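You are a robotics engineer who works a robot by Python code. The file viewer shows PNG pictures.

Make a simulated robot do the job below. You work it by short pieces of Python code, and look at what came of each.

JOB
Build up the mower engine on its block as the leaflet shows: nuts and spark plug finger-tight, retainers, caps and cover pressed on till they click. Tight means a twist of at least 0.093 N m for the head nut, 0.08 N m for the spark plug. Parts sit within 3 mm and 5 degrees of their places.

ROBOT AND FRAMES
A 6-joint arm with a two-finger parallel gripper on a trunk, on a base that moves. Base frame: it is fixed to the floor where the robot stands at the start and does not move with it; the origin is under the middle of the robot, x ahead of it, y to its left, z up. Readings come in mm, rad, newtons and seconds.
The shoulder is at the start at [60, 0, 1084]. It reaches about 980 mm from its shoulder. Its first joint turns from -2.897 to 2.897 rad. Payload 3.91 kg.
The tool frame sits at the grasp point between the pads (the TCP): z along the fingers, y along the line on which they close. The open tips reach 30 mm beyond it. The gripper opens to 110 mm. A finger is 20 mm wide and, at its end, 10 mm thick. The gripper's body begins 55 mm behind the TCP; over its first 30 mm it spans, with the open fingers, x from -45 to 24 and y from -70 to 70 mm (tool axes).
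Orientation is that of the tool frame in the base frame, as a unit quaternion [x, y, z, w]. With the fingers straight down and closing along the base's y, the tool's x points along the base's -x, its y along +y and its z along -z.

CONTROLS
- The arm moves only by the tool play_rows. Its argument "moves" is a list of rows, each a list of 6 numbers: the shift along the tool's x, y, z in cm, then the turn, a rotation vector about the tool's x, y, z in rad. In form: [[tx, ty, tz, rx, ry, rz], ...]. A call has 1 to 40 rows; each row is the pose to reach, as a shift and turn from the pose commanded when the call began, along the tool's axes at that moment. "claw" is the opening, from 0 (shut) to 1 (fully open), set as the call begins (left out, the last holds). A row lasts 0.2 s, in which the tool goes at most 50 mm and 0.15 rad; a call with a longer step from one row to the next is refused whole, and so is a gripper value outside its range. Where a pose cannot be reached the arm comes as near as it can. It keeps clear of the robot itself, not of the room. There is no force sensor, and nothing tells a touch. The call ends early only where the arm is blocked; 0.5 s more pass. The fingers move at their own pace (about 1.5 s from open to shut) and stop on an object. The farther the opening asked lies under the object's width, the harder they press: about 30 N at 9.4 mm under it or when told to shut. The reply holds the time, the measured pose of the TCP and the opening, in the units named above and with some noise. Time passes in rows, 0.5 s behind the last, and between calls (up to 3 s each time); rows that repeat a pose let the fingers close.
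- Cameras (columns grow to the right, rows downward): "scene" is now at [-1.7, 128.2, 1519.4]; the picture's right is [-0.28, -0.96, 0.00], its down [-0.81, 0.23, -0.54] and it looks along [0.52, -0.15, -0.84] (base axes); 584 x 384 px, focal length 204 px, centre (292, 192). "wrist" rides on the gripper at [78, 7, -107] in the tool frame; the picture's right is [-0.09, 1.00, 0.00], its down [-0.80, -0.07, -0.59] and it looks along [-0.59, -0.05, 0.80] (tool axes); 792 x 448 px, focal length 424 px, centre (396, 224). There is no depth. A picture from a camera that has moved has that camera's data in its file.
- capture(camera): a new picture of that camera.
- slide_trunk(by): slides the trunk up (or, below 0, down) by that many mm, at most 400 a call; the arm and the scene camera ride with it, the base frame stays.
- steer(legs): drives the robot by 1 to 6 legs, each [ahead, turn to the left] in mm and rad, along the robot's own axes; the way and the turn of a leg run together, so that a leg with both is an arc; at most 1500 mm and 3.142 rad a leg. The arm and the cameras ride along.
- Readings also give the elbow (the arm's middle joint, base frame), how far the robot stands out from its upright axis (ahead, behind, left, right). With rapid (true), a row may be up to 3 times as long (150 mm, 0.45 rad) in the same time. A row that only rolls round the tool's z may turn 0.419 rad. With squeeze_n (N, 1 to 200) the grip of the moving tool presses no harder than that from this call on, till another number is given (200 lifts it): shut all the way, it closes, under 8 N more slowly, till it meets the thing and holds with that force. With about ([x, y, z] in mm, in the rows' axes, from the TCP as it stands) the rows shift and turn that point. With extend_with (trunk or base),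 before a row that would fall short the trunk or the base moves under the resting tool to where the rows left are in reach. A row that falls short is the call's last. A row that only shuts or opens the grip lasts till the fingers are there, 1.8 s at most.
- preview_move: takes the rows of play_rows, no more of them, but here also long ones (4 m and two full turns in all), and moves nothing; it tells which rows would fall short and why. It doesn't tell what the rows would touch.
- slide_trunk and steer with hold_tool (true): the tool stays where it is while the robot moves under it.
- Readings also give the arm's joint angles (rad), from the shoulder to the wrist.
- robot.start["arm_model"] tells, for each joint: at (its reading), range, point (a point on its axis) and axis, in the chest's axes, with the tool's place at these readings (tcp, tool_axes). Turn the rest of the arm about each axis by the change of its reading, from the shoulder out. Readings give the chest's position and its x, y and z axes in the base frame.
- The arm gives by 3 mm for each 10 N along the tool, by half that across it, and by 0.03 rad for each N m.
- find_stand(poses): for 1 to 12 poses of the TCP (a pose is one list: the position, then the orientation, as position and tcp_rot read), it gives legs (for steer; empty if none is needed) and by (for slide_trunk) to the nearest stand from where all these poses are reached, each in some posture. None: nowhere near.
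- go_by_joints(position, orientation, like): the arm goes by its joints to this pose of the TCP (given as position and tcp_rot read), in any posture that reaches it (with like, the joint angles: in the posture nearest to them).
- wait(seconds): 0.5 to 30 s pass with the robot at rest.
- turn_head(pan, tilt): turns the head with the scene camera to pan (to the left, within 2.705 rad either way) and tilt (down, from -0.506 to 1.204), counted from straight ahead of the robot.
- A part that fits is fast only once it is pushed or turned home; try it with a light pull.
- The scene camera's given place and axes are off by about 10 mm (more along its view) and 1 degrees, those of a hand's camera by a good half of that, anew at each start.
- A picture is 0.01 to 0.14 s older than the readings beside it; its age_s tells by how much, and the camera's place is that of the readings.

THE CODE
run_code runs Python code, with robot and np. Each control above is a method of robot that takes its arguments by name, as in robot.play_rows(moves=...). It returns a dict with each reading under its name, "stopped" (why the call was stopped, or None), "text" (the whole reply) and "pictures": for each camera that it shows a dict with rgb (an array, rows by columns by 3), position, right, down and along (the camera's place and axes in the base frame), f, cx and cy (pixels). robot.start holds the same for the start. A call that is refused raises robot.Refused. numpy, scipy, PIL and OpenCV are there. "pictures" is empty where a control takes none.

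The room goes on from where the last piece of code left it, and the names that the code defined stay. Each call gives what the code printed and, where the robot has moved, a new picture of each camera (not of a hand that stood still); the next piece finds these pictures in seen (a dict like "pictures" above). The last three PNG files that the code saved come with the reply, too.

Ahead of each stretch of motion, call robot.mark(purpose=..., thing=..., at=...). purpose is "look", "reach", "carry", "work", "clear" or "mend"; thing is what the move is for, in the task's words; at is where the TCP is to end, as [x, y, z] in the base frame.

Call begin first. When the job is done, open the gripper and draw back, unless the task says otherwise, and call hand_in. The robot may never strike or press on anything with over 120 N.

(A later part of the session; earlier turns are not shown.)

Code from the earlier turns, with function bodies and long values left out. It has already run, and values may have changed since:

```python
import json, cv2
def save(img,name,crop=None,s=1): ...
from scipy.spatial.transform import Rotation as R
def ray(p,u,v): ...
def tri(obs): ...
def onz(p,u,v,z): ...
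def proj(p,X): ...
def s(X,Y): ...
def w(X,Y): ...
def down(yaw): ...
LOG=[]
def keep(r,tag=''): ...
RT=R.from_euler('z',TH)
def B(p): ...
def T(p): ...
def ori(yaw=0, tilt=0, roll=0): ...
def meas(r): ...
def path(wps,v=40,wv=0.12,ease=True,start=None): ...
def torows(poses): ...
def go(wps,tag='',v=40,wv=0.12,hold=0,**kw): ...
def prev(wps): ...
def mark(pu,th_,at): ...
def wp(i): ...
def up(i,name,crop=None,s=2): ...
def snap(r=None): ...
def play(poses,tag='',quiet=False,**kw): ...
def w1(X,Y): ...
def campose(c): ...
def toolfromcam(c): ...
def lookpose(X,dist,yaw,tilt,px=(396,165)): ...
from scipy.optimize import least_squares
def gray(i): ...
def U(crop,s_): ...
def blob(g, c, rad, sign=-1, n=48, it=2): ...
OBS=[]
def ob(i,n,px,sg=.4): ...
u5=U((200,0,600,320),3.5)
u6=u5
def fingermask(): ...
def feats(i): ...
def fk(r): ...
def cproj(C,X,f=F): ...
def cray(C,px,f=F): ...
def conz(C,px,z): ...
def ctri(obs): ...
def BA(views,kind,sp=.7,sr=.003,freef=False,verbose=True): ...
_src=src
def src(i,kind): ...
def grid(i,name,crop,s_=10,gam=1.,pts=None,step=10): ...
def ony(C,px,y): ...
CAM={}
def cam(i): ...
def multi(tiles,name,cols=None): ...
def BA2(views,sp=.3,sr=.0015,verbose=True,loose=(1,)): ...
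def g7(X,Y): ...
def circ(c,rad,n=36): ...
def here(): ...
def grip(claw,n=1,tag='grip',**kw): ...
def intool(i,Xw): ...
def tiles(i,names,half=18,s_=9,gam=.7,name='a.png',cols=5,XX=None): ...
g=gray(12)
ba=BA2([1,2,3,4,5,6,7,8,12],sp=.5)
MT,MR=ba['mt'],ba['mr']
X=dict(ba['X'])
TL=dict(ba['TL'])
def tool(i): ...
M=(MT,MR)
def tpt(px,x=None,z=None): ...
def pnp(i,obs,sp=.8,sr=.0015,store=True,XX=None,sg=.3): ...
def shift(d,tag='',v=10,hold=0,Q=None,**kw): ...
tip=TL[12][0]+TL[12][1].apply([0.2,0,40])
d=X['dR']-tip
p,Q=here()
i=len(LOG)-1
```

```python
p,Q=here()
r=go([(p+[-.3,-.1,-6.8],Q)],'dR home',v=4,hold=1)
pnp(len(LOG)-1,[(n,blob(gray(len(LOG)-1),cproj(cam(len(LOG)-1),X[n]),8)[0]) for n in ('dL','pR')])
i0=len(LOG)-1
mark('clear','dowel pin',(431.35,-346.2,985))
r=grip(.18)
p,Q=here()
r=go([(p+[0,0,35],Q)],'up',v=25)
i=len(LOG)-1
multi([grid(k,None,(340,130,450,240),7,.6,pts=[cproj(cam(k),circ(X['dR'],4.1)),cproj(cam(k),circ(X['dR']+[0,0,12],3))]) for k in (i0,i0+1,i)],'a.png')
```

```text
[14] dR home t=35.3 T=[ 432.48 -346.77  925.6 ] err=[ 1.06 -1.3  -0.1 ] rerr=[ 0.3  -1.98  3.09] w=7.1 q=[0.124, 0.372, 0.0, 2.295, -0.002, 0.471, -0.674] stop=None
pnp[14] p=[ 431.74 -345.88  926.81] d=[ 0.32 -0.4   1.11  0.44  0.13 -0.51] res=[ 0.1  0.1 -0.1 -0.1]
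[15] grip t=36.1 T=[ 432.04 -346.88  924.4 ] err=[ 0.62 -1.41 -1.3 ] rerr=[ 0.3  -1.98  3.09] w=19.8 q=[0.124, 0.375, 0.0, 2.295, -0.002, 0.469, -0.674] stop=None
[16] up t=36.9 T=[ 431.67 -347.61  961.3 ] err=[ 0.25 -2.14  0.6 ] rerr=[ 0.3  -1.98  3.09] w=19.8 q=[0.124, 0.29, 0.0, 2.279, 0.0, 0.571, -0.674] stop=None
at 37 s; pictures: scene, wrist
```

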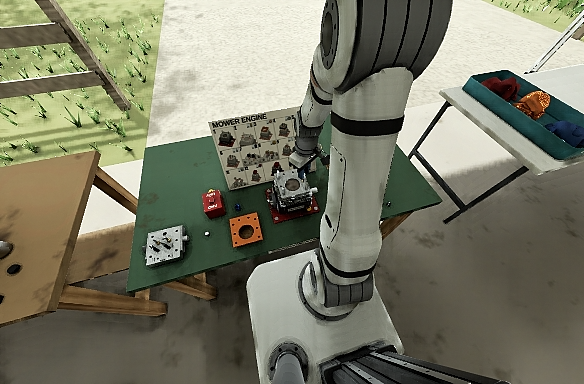

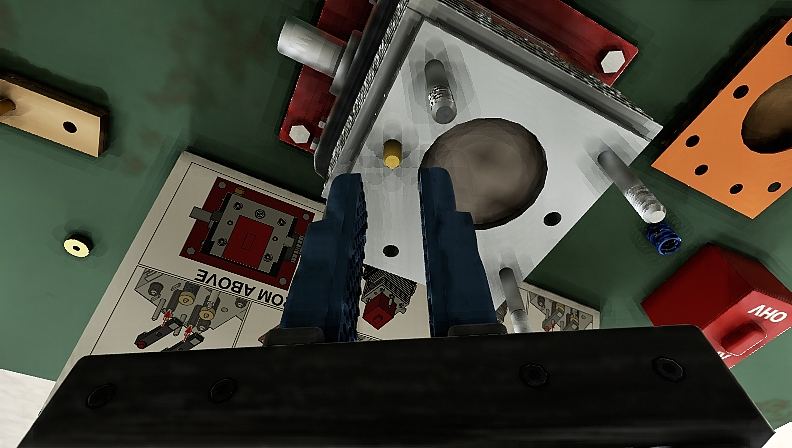

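View /workdir/runs/start0/a.png

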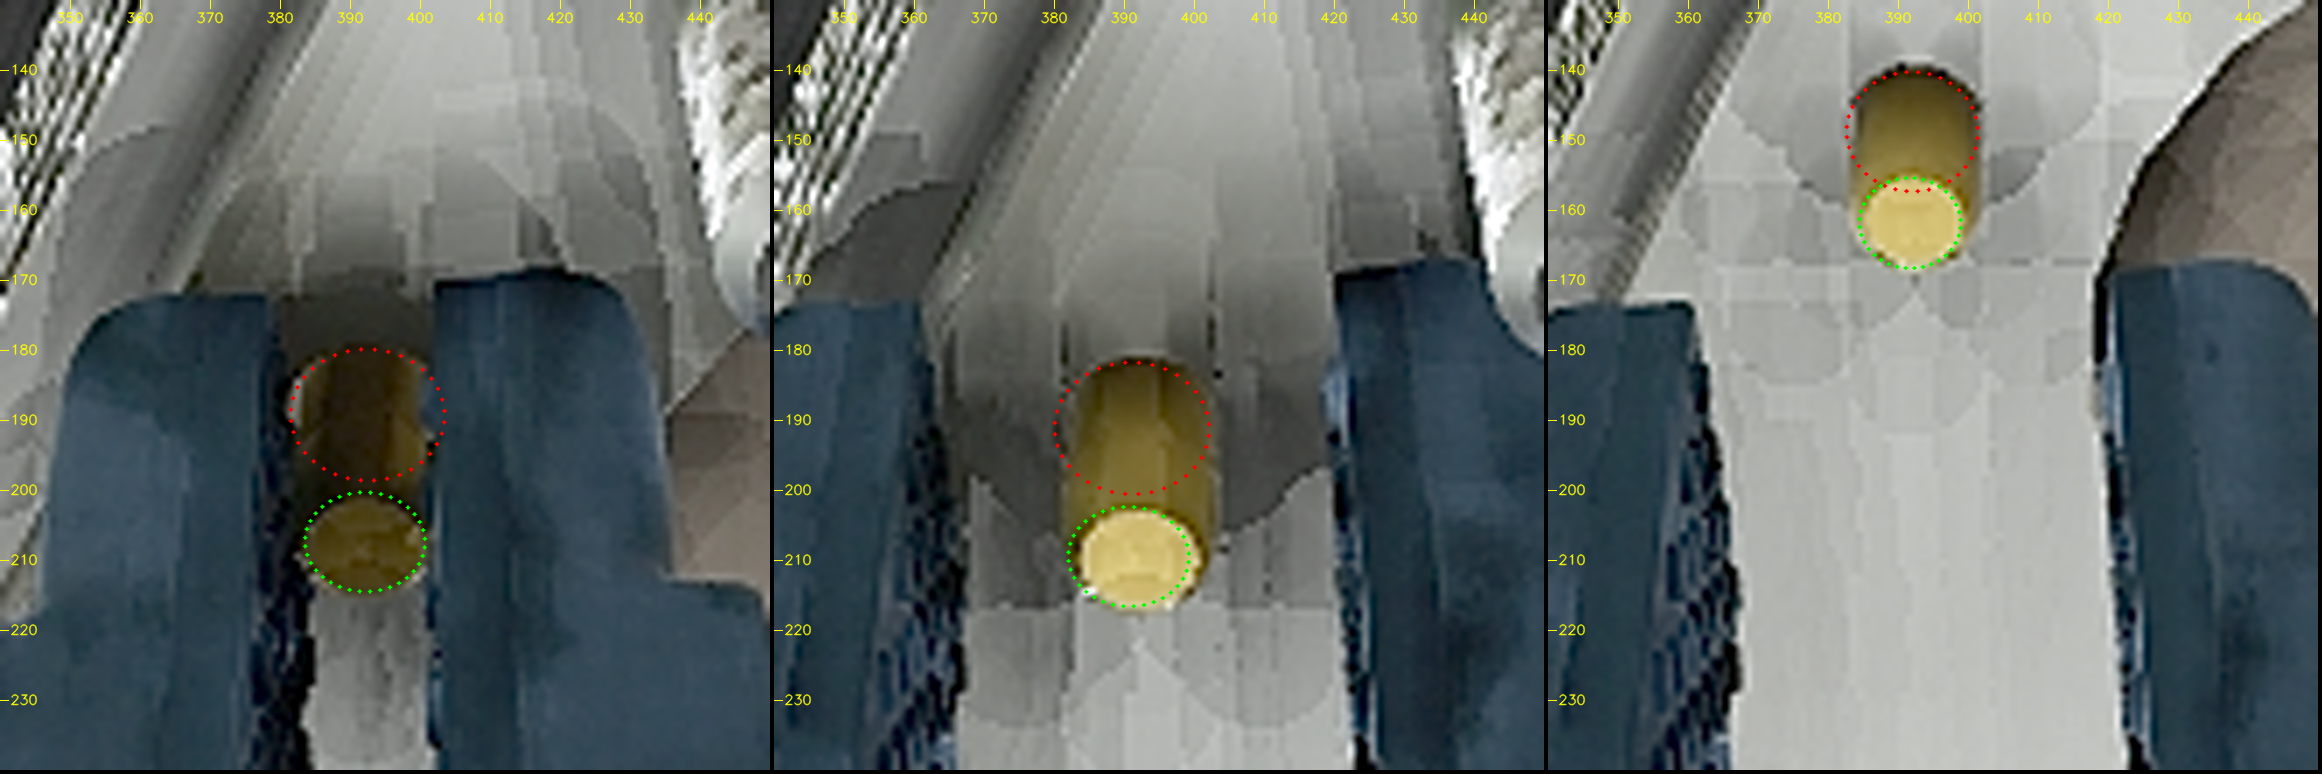

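```python
dw2=conz(cam(8),[o[2] for o in OBS if o[:2]==(8,'dw2')][0],788.3);print(dw2)
mark('reach','dowel pin',(*dw2[:2],807.5))
p,Q=here()
r=go([(p+[0,-5,35],ori(30)),((500,-450,975),ori(48)),((dw2[0]-5,dw2[1]+8,890),ori(70)),((*dw2[:2],834),ori(72))],'dw2 pre',v=42,hold=1)
i=len(LOG)-1
grid(i,'a.png',(320,100,470,230),7,.7,pts=[cproj(cam(i),circ(dw2,3))]);
```

```text
[ 573.07 -582.9   788.3 ]
[17] dw2 pre t=39.7 T=[ 573.52 -585.83  834.1 ] err=[ 0.45 -2.92  0.1 ] rerr=[2.5  3.71 3.8 ] w=19.8 q=[0.49, 0.899, 0.0, 1.562, 0.002, 0.682, -1.777] stop=None
at 40 s; pictures: scene, wrist, a.png
```

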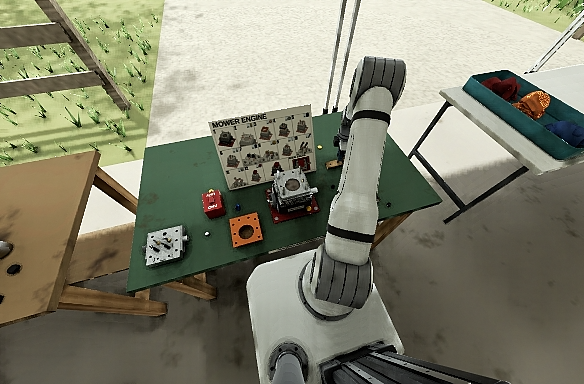

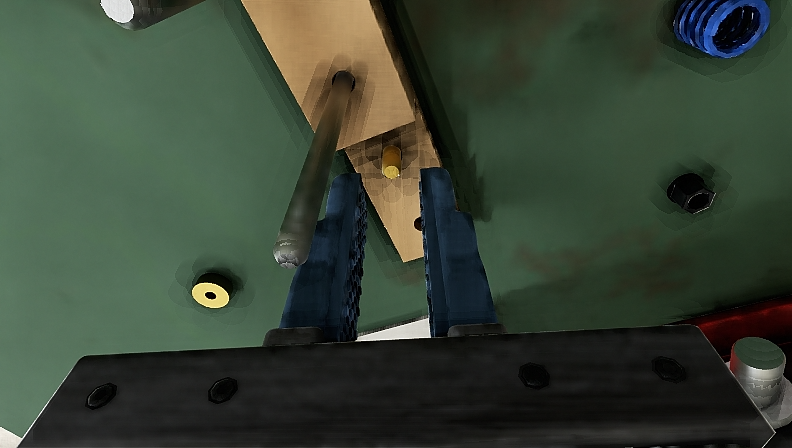

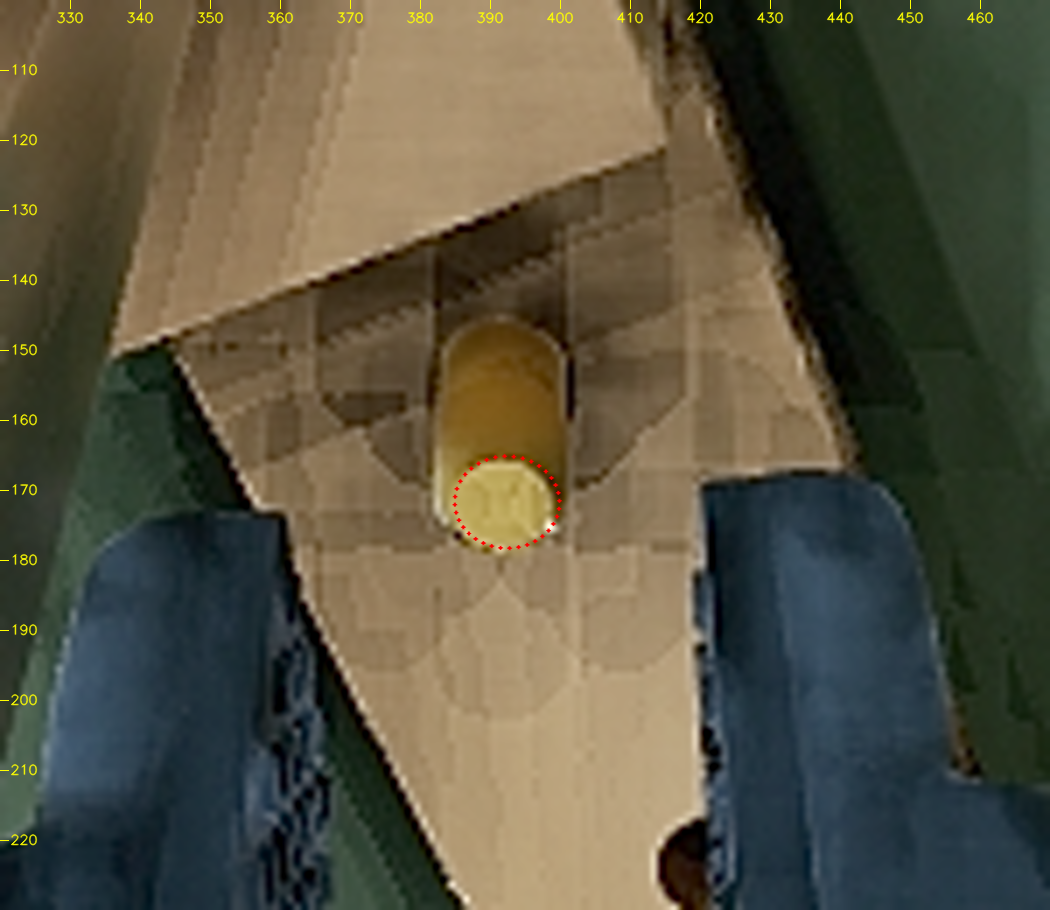

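```python
c=blob(gray(17),(391.6,172),7,1)[0];ob(17,'dw2',c,.2)
d2=conz(cam(17),c,788.3);print(d2,intool(17,X['rod1']),cproj(cam(17),X['rod1']))
r=go([((*d2[:2],807.5),ori(72))],'dw2 down',v=14)
r=grip(0);ig=len(LOG)-1
mark('carry','dowel pin',(432.1,-258.5,927))
r=go([((*d2[:2],832),ori(72))],'lift',v=14,quiet=True)
r=go([((d2[0]-3,d2[1]+6,890),ori(70)),((500,-440,985),ori(45)),((440,-300,1005),ori(12)),((432.1,-258.5,980),ori(0)),((432.1,-258.5,945),ori(0))],'dL pre',v=42,hold=1)
i=len(LOG)-1
multi([grid(k,None,(340,120,450,240),7,.6,pts=[cproj(cam(k),circ(X['dL'],4.1))]) for k in (ig,i)],'a.png')
p,Q=pnp(i,[(n,blob(gray(i),cproj(cam(i),X[n]),8)[0]) for n in ('dL','pR','pL')]);
```

```text
[ 573.73 -583.07  788.3 ] [ 37.25 -15.77 -47.81] [278.29 255.72]
[18] dw2 down t=40.5 T=[ 573.81 -584.56  807.4 ] err=[ 0.08 -1.49 -0.1 ] rerr=[2.5  3.71 3.8 ] w=19.8 q=[0.49, 0.951, 0.0, 1.548, 0.002, 0.648, -1.775] stop=None
[19] grip t=41.4 T=[ 573.81 -584.56  807.3 ] err=[ 0.08 -1.49 -0.2 ] rerr=[2.5  3.71 3.8 ] w=6.7 q=[0.49, 0.949, 0.0, 1.548, 0.002, 0.648, -1.775] stop=None
[21] dL pre t=45.8 T=[ 432.03 -258.92  944.7 ] err=[-0.07 -0.42 -0.3 ] rerr=[-2.21 -1.76  3.7 ] w=6.7 q=[-0.106, 0.323, 0.0, 2.293, -0.003, 0.524, 0.082] stop=None
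pnp[21] p=[ 432.5  -258.84  945.  ] d=[ 0.4  -0.34  0.   -0.4   0.22 -0.92] res=[ 0.5  0.2  0.1  0.5 -1.4 -2.6]
at 46 s; pictures: scene, wrist, a.png
```

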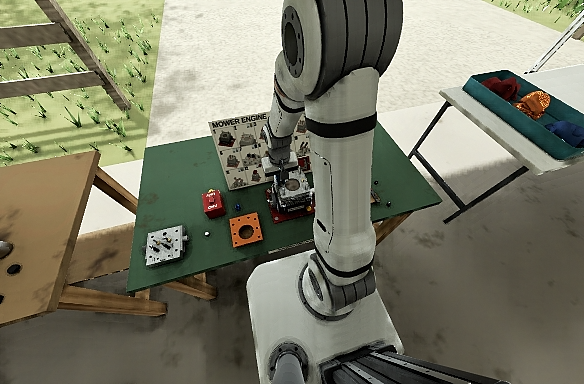

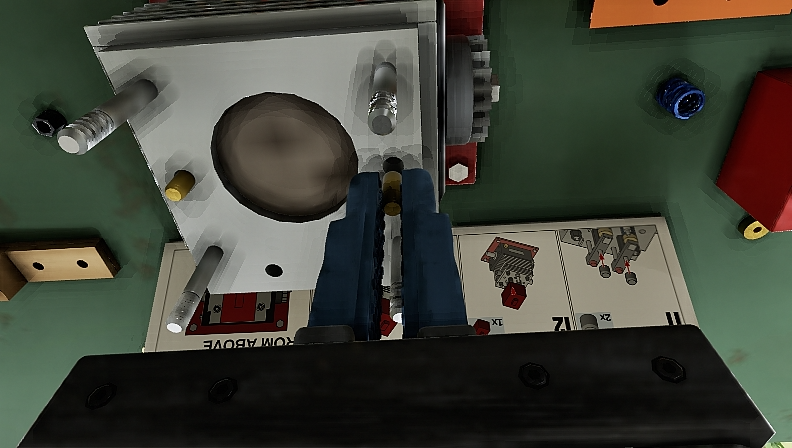

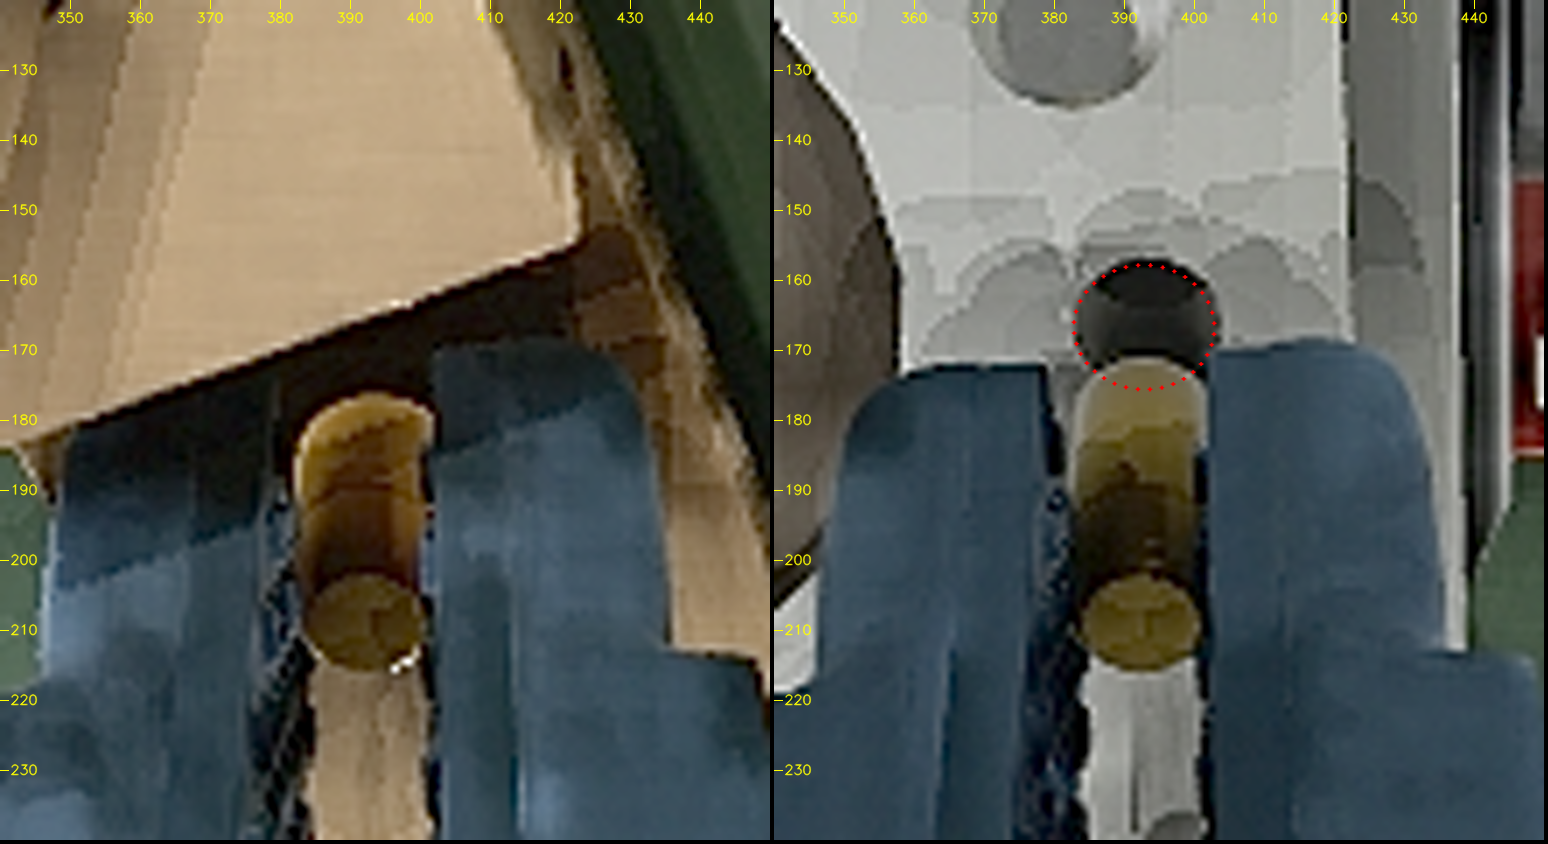

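```python
p,Q=here()
r=go([(p+[-.25,.3,-6],Q),(p+[-.25,.3,-19],Q)],'dL home',v=5,hold=1)
def fkerr(i=-1):
    i=i%len(LOG);a=_src(i,'cmd');b=_src(i,'fk');return b[0]-a[0]-np.array([1.3,-1.6,-.5]),(b[1]*a[1].inv()).as_rotvec()*1000
for k in (13,14,15,21,22): print(k,*fkerr(k))
i=len(LOG)-1
grid(i,'a.png',(340,120,450,240),7,.6,pts=[cproj(cam(i),circ(X['dL'],4.1)),cproj(cam(i),circ(X['dL']+[0,0,12],3))]);
```

```text
[22] dL home t=47.2 T=[ 432.26 -259.69  927.5 ] err=[ 0.41 -1.49  1.5 ] rerr=[-2.21 -1.76  3.7 ] w=6.7 q=[-0.106, 0.367, 0.0, 2.302, -0.003, 0.469, 0.082] stop=None
13 [-0.72 -0.74 -0.51] [-1.19 -1.52  4.95]
14 [ 0.01 -0.59  0.66] [-1.47 -3.6   4.97]
15 [ 0.03 -0.6  -0.74] [-1.31 -2.52  4.97]
21 [-0.48  0.18  0.41] [-1.39 -1.9   3.38]
22 [-0.06 -0.08  0.89] [-1.09 -3.98  3.46]
at 47 s; pictures: scene, wrist, a.png
```

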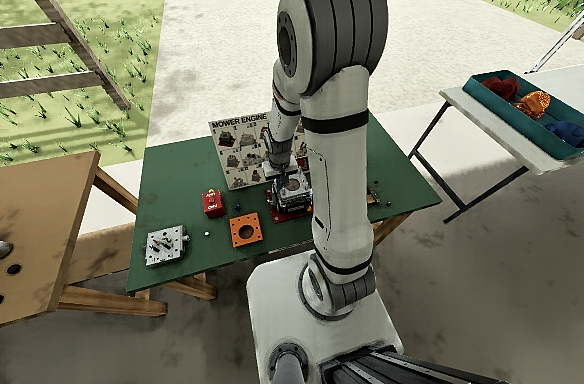

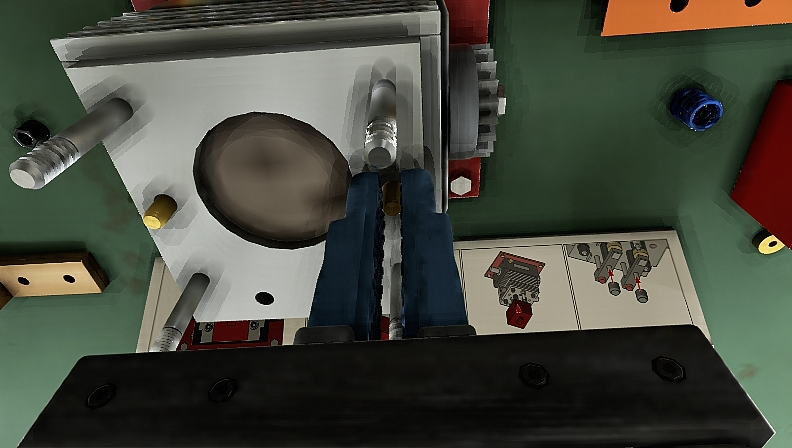

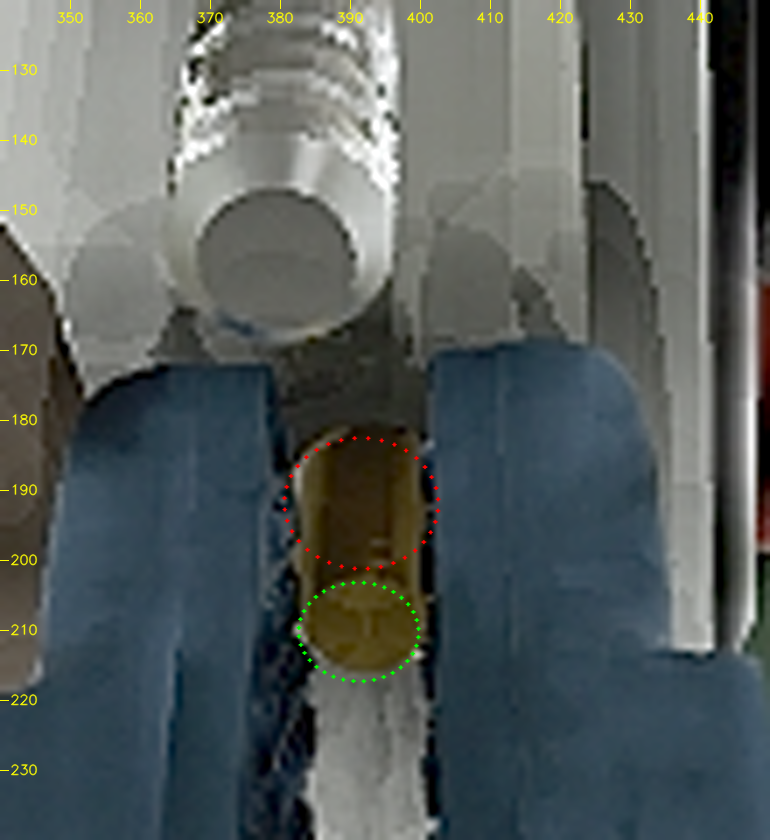

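```python
print(conz(cam(6),(664,172),775))
mark('clear','dowel pin',(432,-258,990))
r=grip(.2)
p,Q=here()
r=go([(p+[0,0,65],Q)],'up',v=35)
G0=conz(cam(6),(664,172),775)
mark('reach','gasket',(G0[0],G0[1],880))
vG=lookpose(G0,250,0,-10,px=(396,150));print(vG[0])
r=go([((420,-190,1000),ori(0,-3)),((vG[0][0]+10,vG[0][1]-20,960),ori(0,-8)),vG],'gasket look',v=42,hold=1,claw=1)
i=len(LOG)-1
grid(i,'a.png',(240,20,560,290),5,.8,step=20);
```

```text
[338.78 -81.71 775.  ]
[23] grip t=48.0 T=[ 432.31 -259.91  925.1 ] err=[ 0.46 -1.71 -0.9 ] rerr=[-2.21 -1.76 -4.47] w=21.6 q=[-0.106, 0.37, 0.0, 2.304, -0.003, 0.466, 0.091] stop=None
[24] up t=48.9 T=[ 431.63 -261.09  992.1 ] err=[-0.22 -2.89  1.1 ] rerr=[-2.44 -3.75 -4.47] w=21.6 q=[-0.106, 0.22, 0.0, 2.264, -0.003, 0.654, 0.089] stop=None
[326.51 -78.86 895.83]
[25] gasket look t=50.8 T=[327.72 -80.38 897.1 ] err=[ 1.21 -1.52  1.27] rerr=[-2.62 -4.94  2.63] w=109.9 q=[-0.621, 0.443, 0.0, 2.33, 0.19, 0.52, 0.428] stop=None
at 51 s; pictures: scene, wrist, a.png
```

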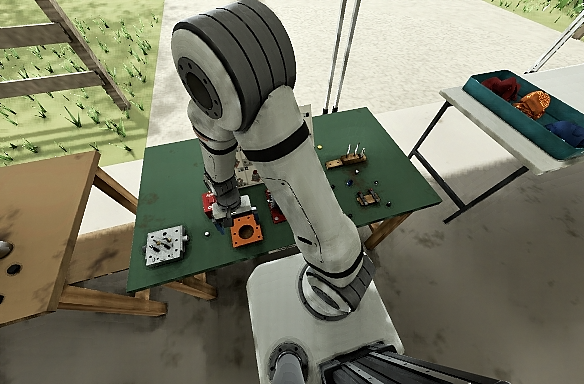

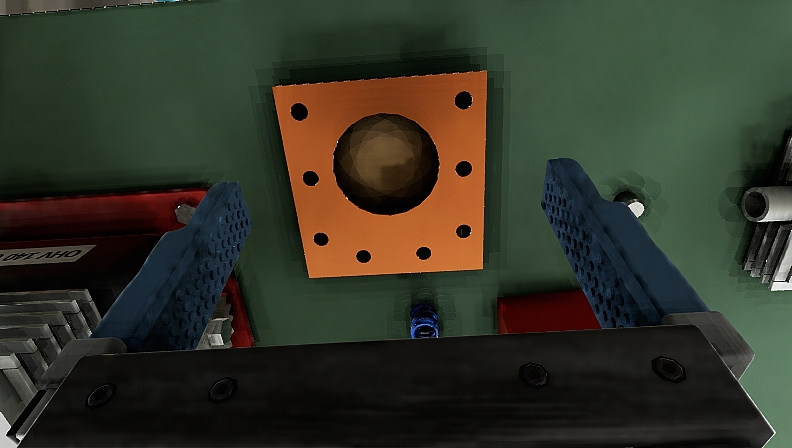

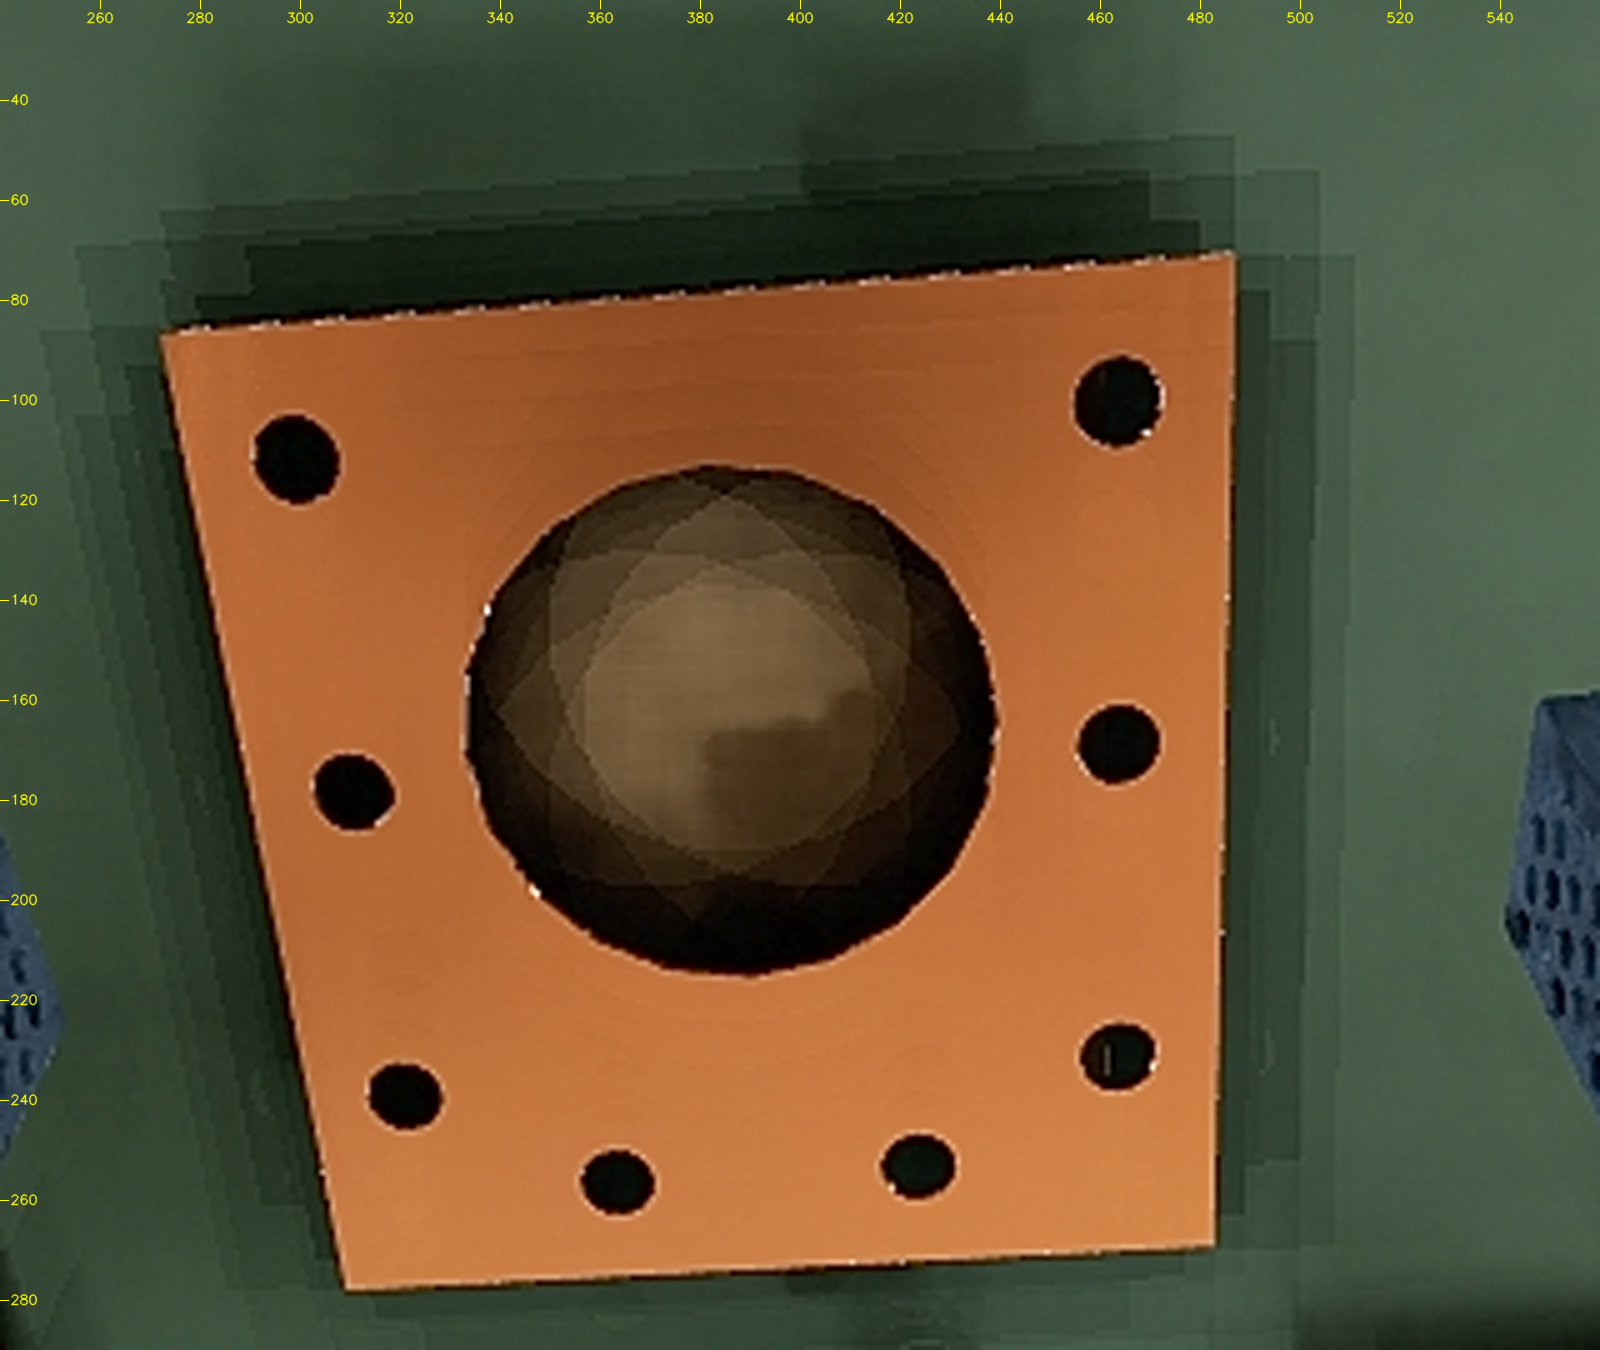

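```python
i=25
gp=dict(gFR=(299.3,112),gFL=(463.7,100.3),gdR=(310.8,178.3),gdL=(463.8,168.7),gBR=(321,239),gBL=(463.7,231.3),gpR=(363.6,256.5),gpL=(423.7,253.3))
for n,x in gp.items():
    c,ax=blob(gray(i),x,7.8);ob(i,n,c,.15);X[n]=conz(cam(i),c,778)
tiles(6,list(gp),name='a.png',cols=4);tiles(16,list(gp),name='b.png',cols=4)
multi([grid(6,None,(570,80,770,250),5,.5,step=20),grid(12,None,(640,10,792,240),5,.5,step=20)],'c.png')
```

```text
at 51 s; pictures: a.png, b.png
```

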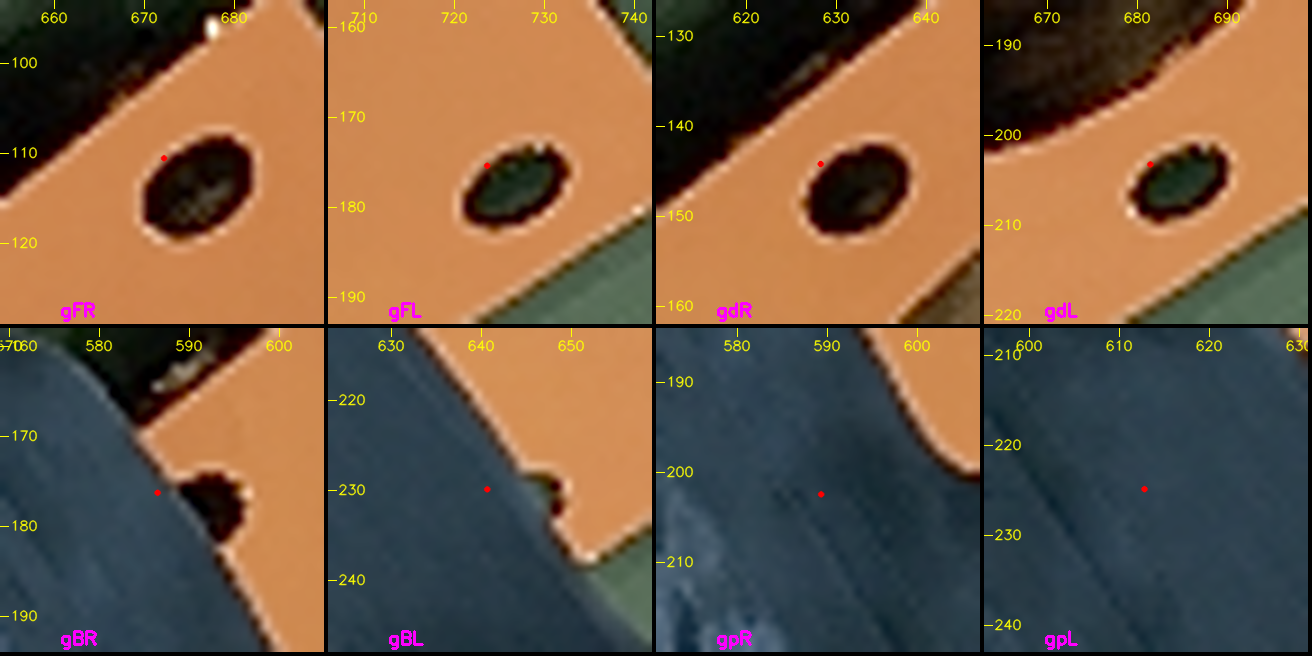

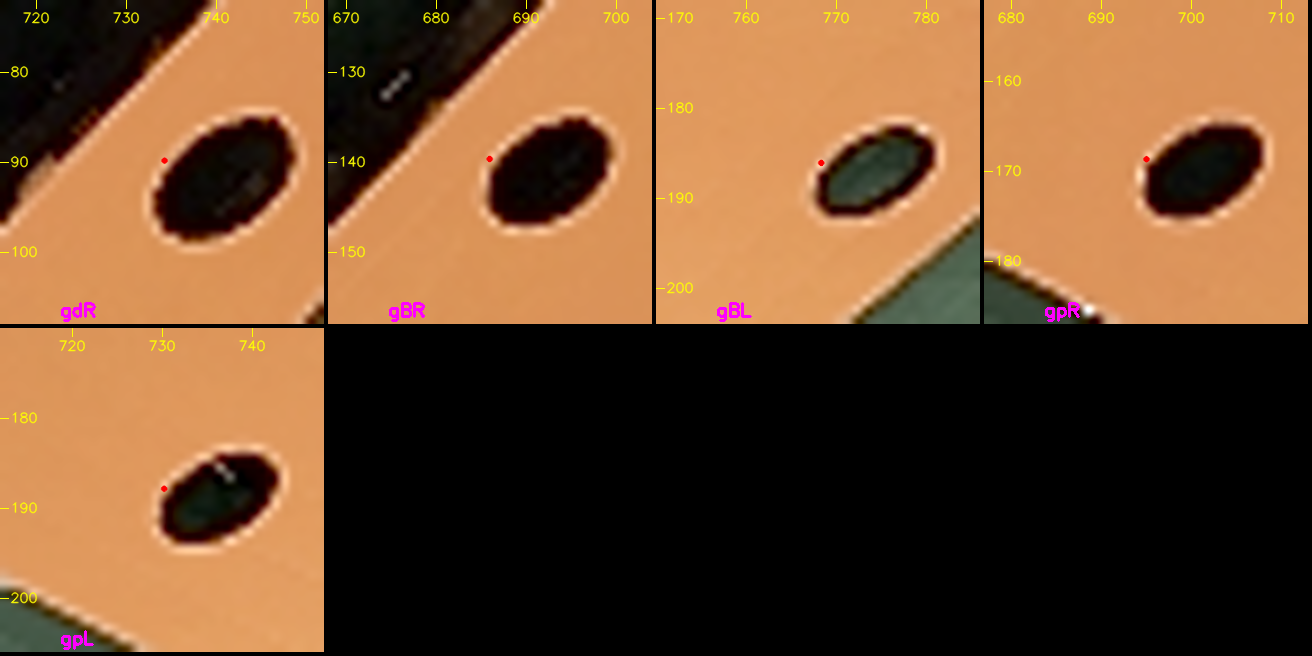

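```python
for n,x in dict(gFR=(676,113.7),gFL=(726.8,177.6),gdR=(632.4,147),gdL=(684.8,205.3)).items(): ob(6,n,blob(gray(6),x,5.3)[0],.3)
for n,x in dict(gdR=(741,91.8),gBR=(692.6,141),gBL=(774.3,187),gpR=(701.4,170),gpL=(736.4,189)).items(): ob(16,n,blob(gray(16),x,5.8)[0],.3)
for n,r_ in (('dL',7.5),('pR',6.5)): ob(16,n,blob(gray(16),cproj(cam(16),X[n]),r_)[0],.15)
ob(16,'ret1',blob(gray(16),cproj(cam(16),X['ret1']),2.7)[0],.4)
ba=BA2([1,2,3,4,5,6,7,8,12,16,25],sp=.5)
MT,MR=ba['mt'],ba['mr'];M=(MT,MR);CAM.update(ba['C']);X.update(ba['X']);TL.update(ba['TL'])
for n in gp: print(n,X[n])
zg=np.mean([X[n][2] for n in gp]);print(zg)
for px in [(272.2,86.6),(487,70.3),(483.2,269.2),(309.2,278),(333.2,164),(439.2,164),(384,112.8),(389,215.5)]: print(conz(cam(25),px,zg))
grid(6,'a.png',(570,80,770,250),6,.4,step=20);grid(12,'b.png',(640,10,792,240),5,.4,step=20);
```

```text
chi2 ['62.9/198', '309.8/1178', '17.4/66', '3.8/10', '3.3/10'] mount [ 5.16  1.82  2.78  3.41  0.79 -6.43] +- [0.41 0.27 0.72 1.39 1.42 1.17] fing [29.42 55.43  9.52] rot [ 0.27  0.31 -0.69]
1 [ 0.71  1.16  0.17  1.24  2.41 -2.24]
2 [-0.11  0.26  0.25 -0.04  0.47  0.32]
3 [-0.09  0.38 -0.34 -0.73 -1.41 -0.19]
4 [ 0.32 -0.16  0.25  0.79  0.11 -1.47]
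5 [-0.04 -0.06  0.2  -0.42  0.05 -0.21]
6 [-0.07  0.18 -0.26  0.21  0.05 -0.37]
7 [-0.17  0.04 -0.74 -0.23  0.78  1.54]
8 [ 0.11  0.02  0.35 -0.05  0.04  0.37]
12 [-0.41 -0.61 -0.53  0.3  -0.03 -0.53]
16 [ 0.07 -0.18  0.74 -0.   -0.03  0.74]
25 [ 0.35  0.07  0.07 -0.05 -0.36  0.32]
gFR [ 305.45 -129.83  782.8 ]
gFL [306.36 -41.92 782.87]
gdR [ 343.4  -130.23  783.08]
gdL [344.37 -42.23 782.85]
gBR [ 383.33 -130.65  783.2 ]
gBL [384.1  -42.92 783.5 ]
gpR [ 397.55 -105.83  783.21]
gpL [397.91 -67.9  783.34]
783.1059441713176
[ 291.28 -141.54  783.11]
[292.26 -29.84 783.11]
[412.41 -30.82 783.11]
[ 411.16 -143.05  783.11]
[ 335.72 -115.9   783.11]
[340.34 -56.04 783.11]
[309.44 -84.39 783.11]
[370.27 -87.24 783.11]
at 51 s; pictures: a.png, b.png
```

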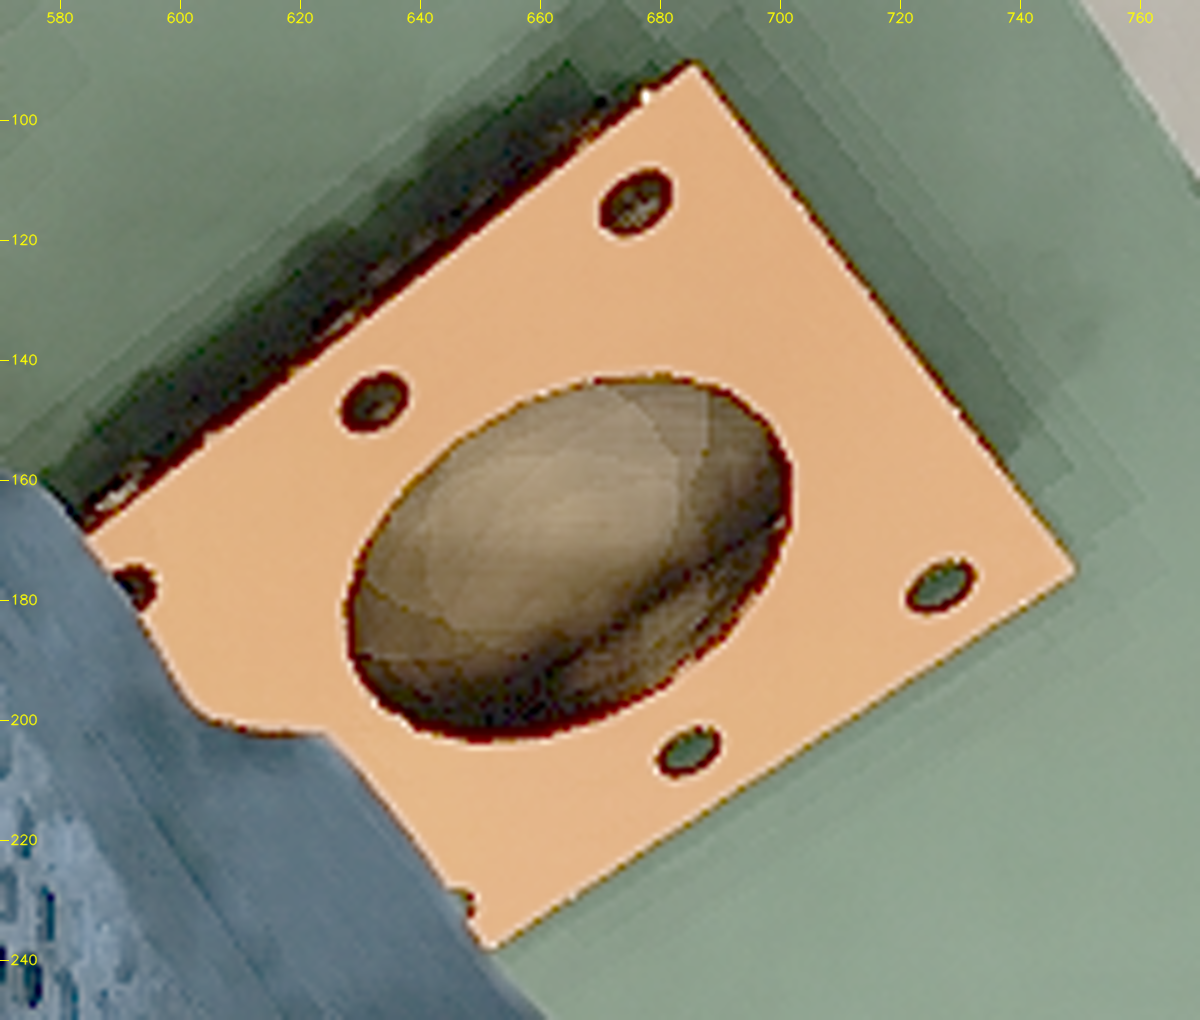

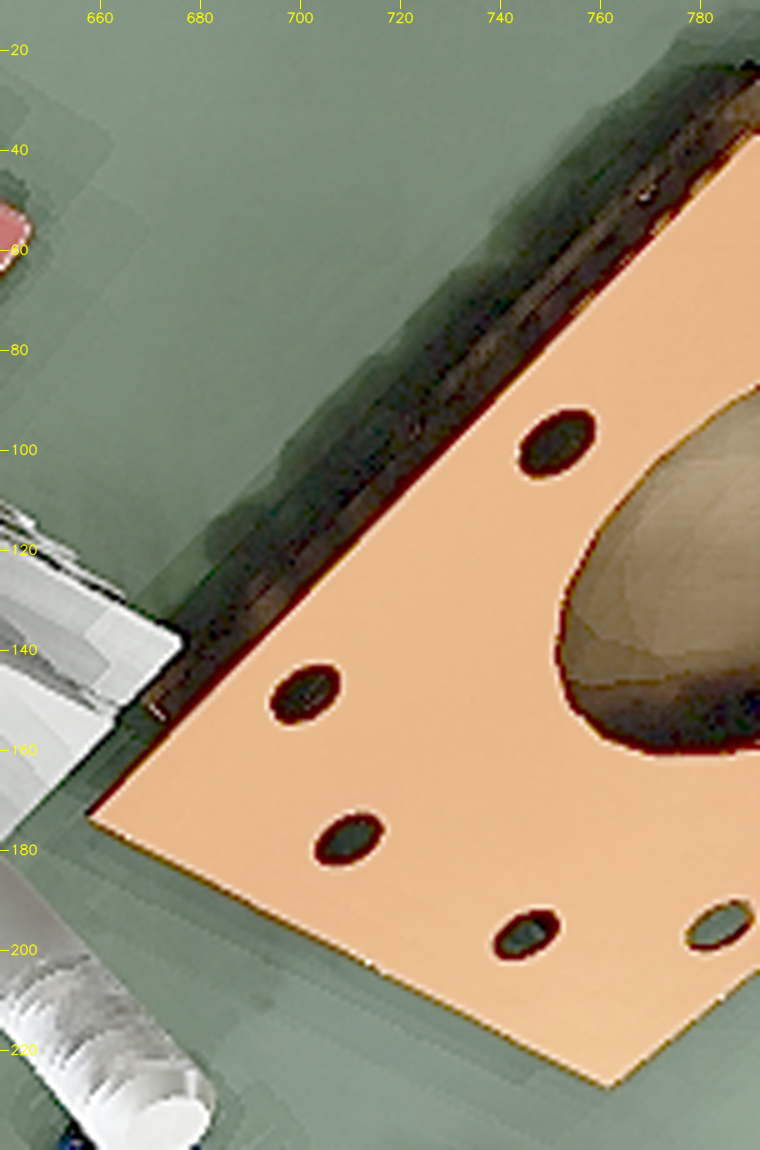

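```python
def fit2d(A,Bm):
    A=np.asarray(A)[:,:2];Bm=np.asarray(Bm)[:,:2];a=A-A.mean(0);b=Bm-Bm.mean(0)
    th=np.arctan2((a[:,0]*b[:,1]-a[:,1]*b[:,0]).sum(),(a*b).sum());Rz=np.array([[np.cos(th),-np.sin(th)],[np.sin(th),np.cos(th)]])
    t=Bm.mean(0)-Rz@A.mean(0);return t,np.degrees(th),np.round(A@Rz.T+t-Bm,2)
MOD=dict(FL=(-38,44),FR=(-38,-44),BL=(40,44),BR=(40,-44),dL=(0,44),dR=(0,-44),pL=(54,19),pR=(54,-19))
print(fit2d(list(MOD.values()),[X['s'+k] if k[0] in 'FB' else X[k] for k in MOD]))
print(fit2d(list(MOD.values()),[X['g'+k] for k in MOD]))
tb,yb,_=fit2d(list(MOD.values()),[X['s'+k] if k[0] in 'FB' else X[k] for k in MOD]);ZD=np.mean([X[k][2] for k in ('dL','dR','pL','pR')])
tg,yg,_=fit2d(list(MOD.values()),[X['g'+k] for k in MOD])
def fr(t,y,z0): 
    return lambda a,b=None,c=0: R.from_euler('z',y,degrees=True).apply(np.array([a,b,c],float) if b is not None else np.asarray(a,float))+[t[0],t[1],z0]
BK=fr(tb,yb,ZD);GK=fr(tg,yg,zg)
print(ZD,[conz(cam(5),p_,ZD)-BK(0,0) for p_ in (u5(516,600),u5(907,595),u5(705,407),u5(718,804))])
g=GK(46.3,0,-5+29.4);print(g)
mark('reach','gasket',g)
r=go([(g+[-10,0,55],ori(-70+yg,-2)),(g+[0,0,22],ori(-90+yg))],'gasket pre',v=30,wv=.14,claw=.52,hold=1,squeeze_n=20)
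i=len(LOG)-1
grid(i,'a.png',(200,0,620,300),4,.8,step=20,pts=[cproj(cam(i),[X[n] for n in gp])]);
```

```text
(array([ 431.42, -302.27]), np.float64(-0.5592413216471882), array([[-0.27,  0.2 ],
       [-0.24, -0.18],
       [ 0.27,  0.15],
       [ 0.31, -0.18],
       [-0.12,  0.16],
       [-0.12, -0.12],
       [ 0.09,  0.04],
       [ 0.08, -0.08]]))
(array([343.81, -86.29]), np.float64(-0.6052146374953209), array([[-0.08,  0.03],
       [-0.11, -0.05],
       [ 0.17,  0.2 ],
       [ 0.01, -0.06],
       [-0.09, -0.07],
       [-0.06, -0.05],
       [ 0.1 ,  0.04],
       [ 0.06, -0.03]]))
895.3489929934434 [array([-1.67, 29.52,  0.  ]), array([ -5.45, -29.82,   0.  ]), array([26.19, -1.35,  0.  ]), array([-33.48,   1.4 ,   0.  ])]
[390.11 -86.78 807.51]
[26] gasket pre t=53.8 T=[391.26 -87.87 828.6 ] err=[ 1.16 -1.09 -0.91] rerr=[-2.47  3.14 -0.95] w=57.6 q=[-0.564, 0.637, 0.0, 2.258, -0.003, 0.25, 2.128] stop=None
at 54 s; pictures: scene, wrist, a.png
```

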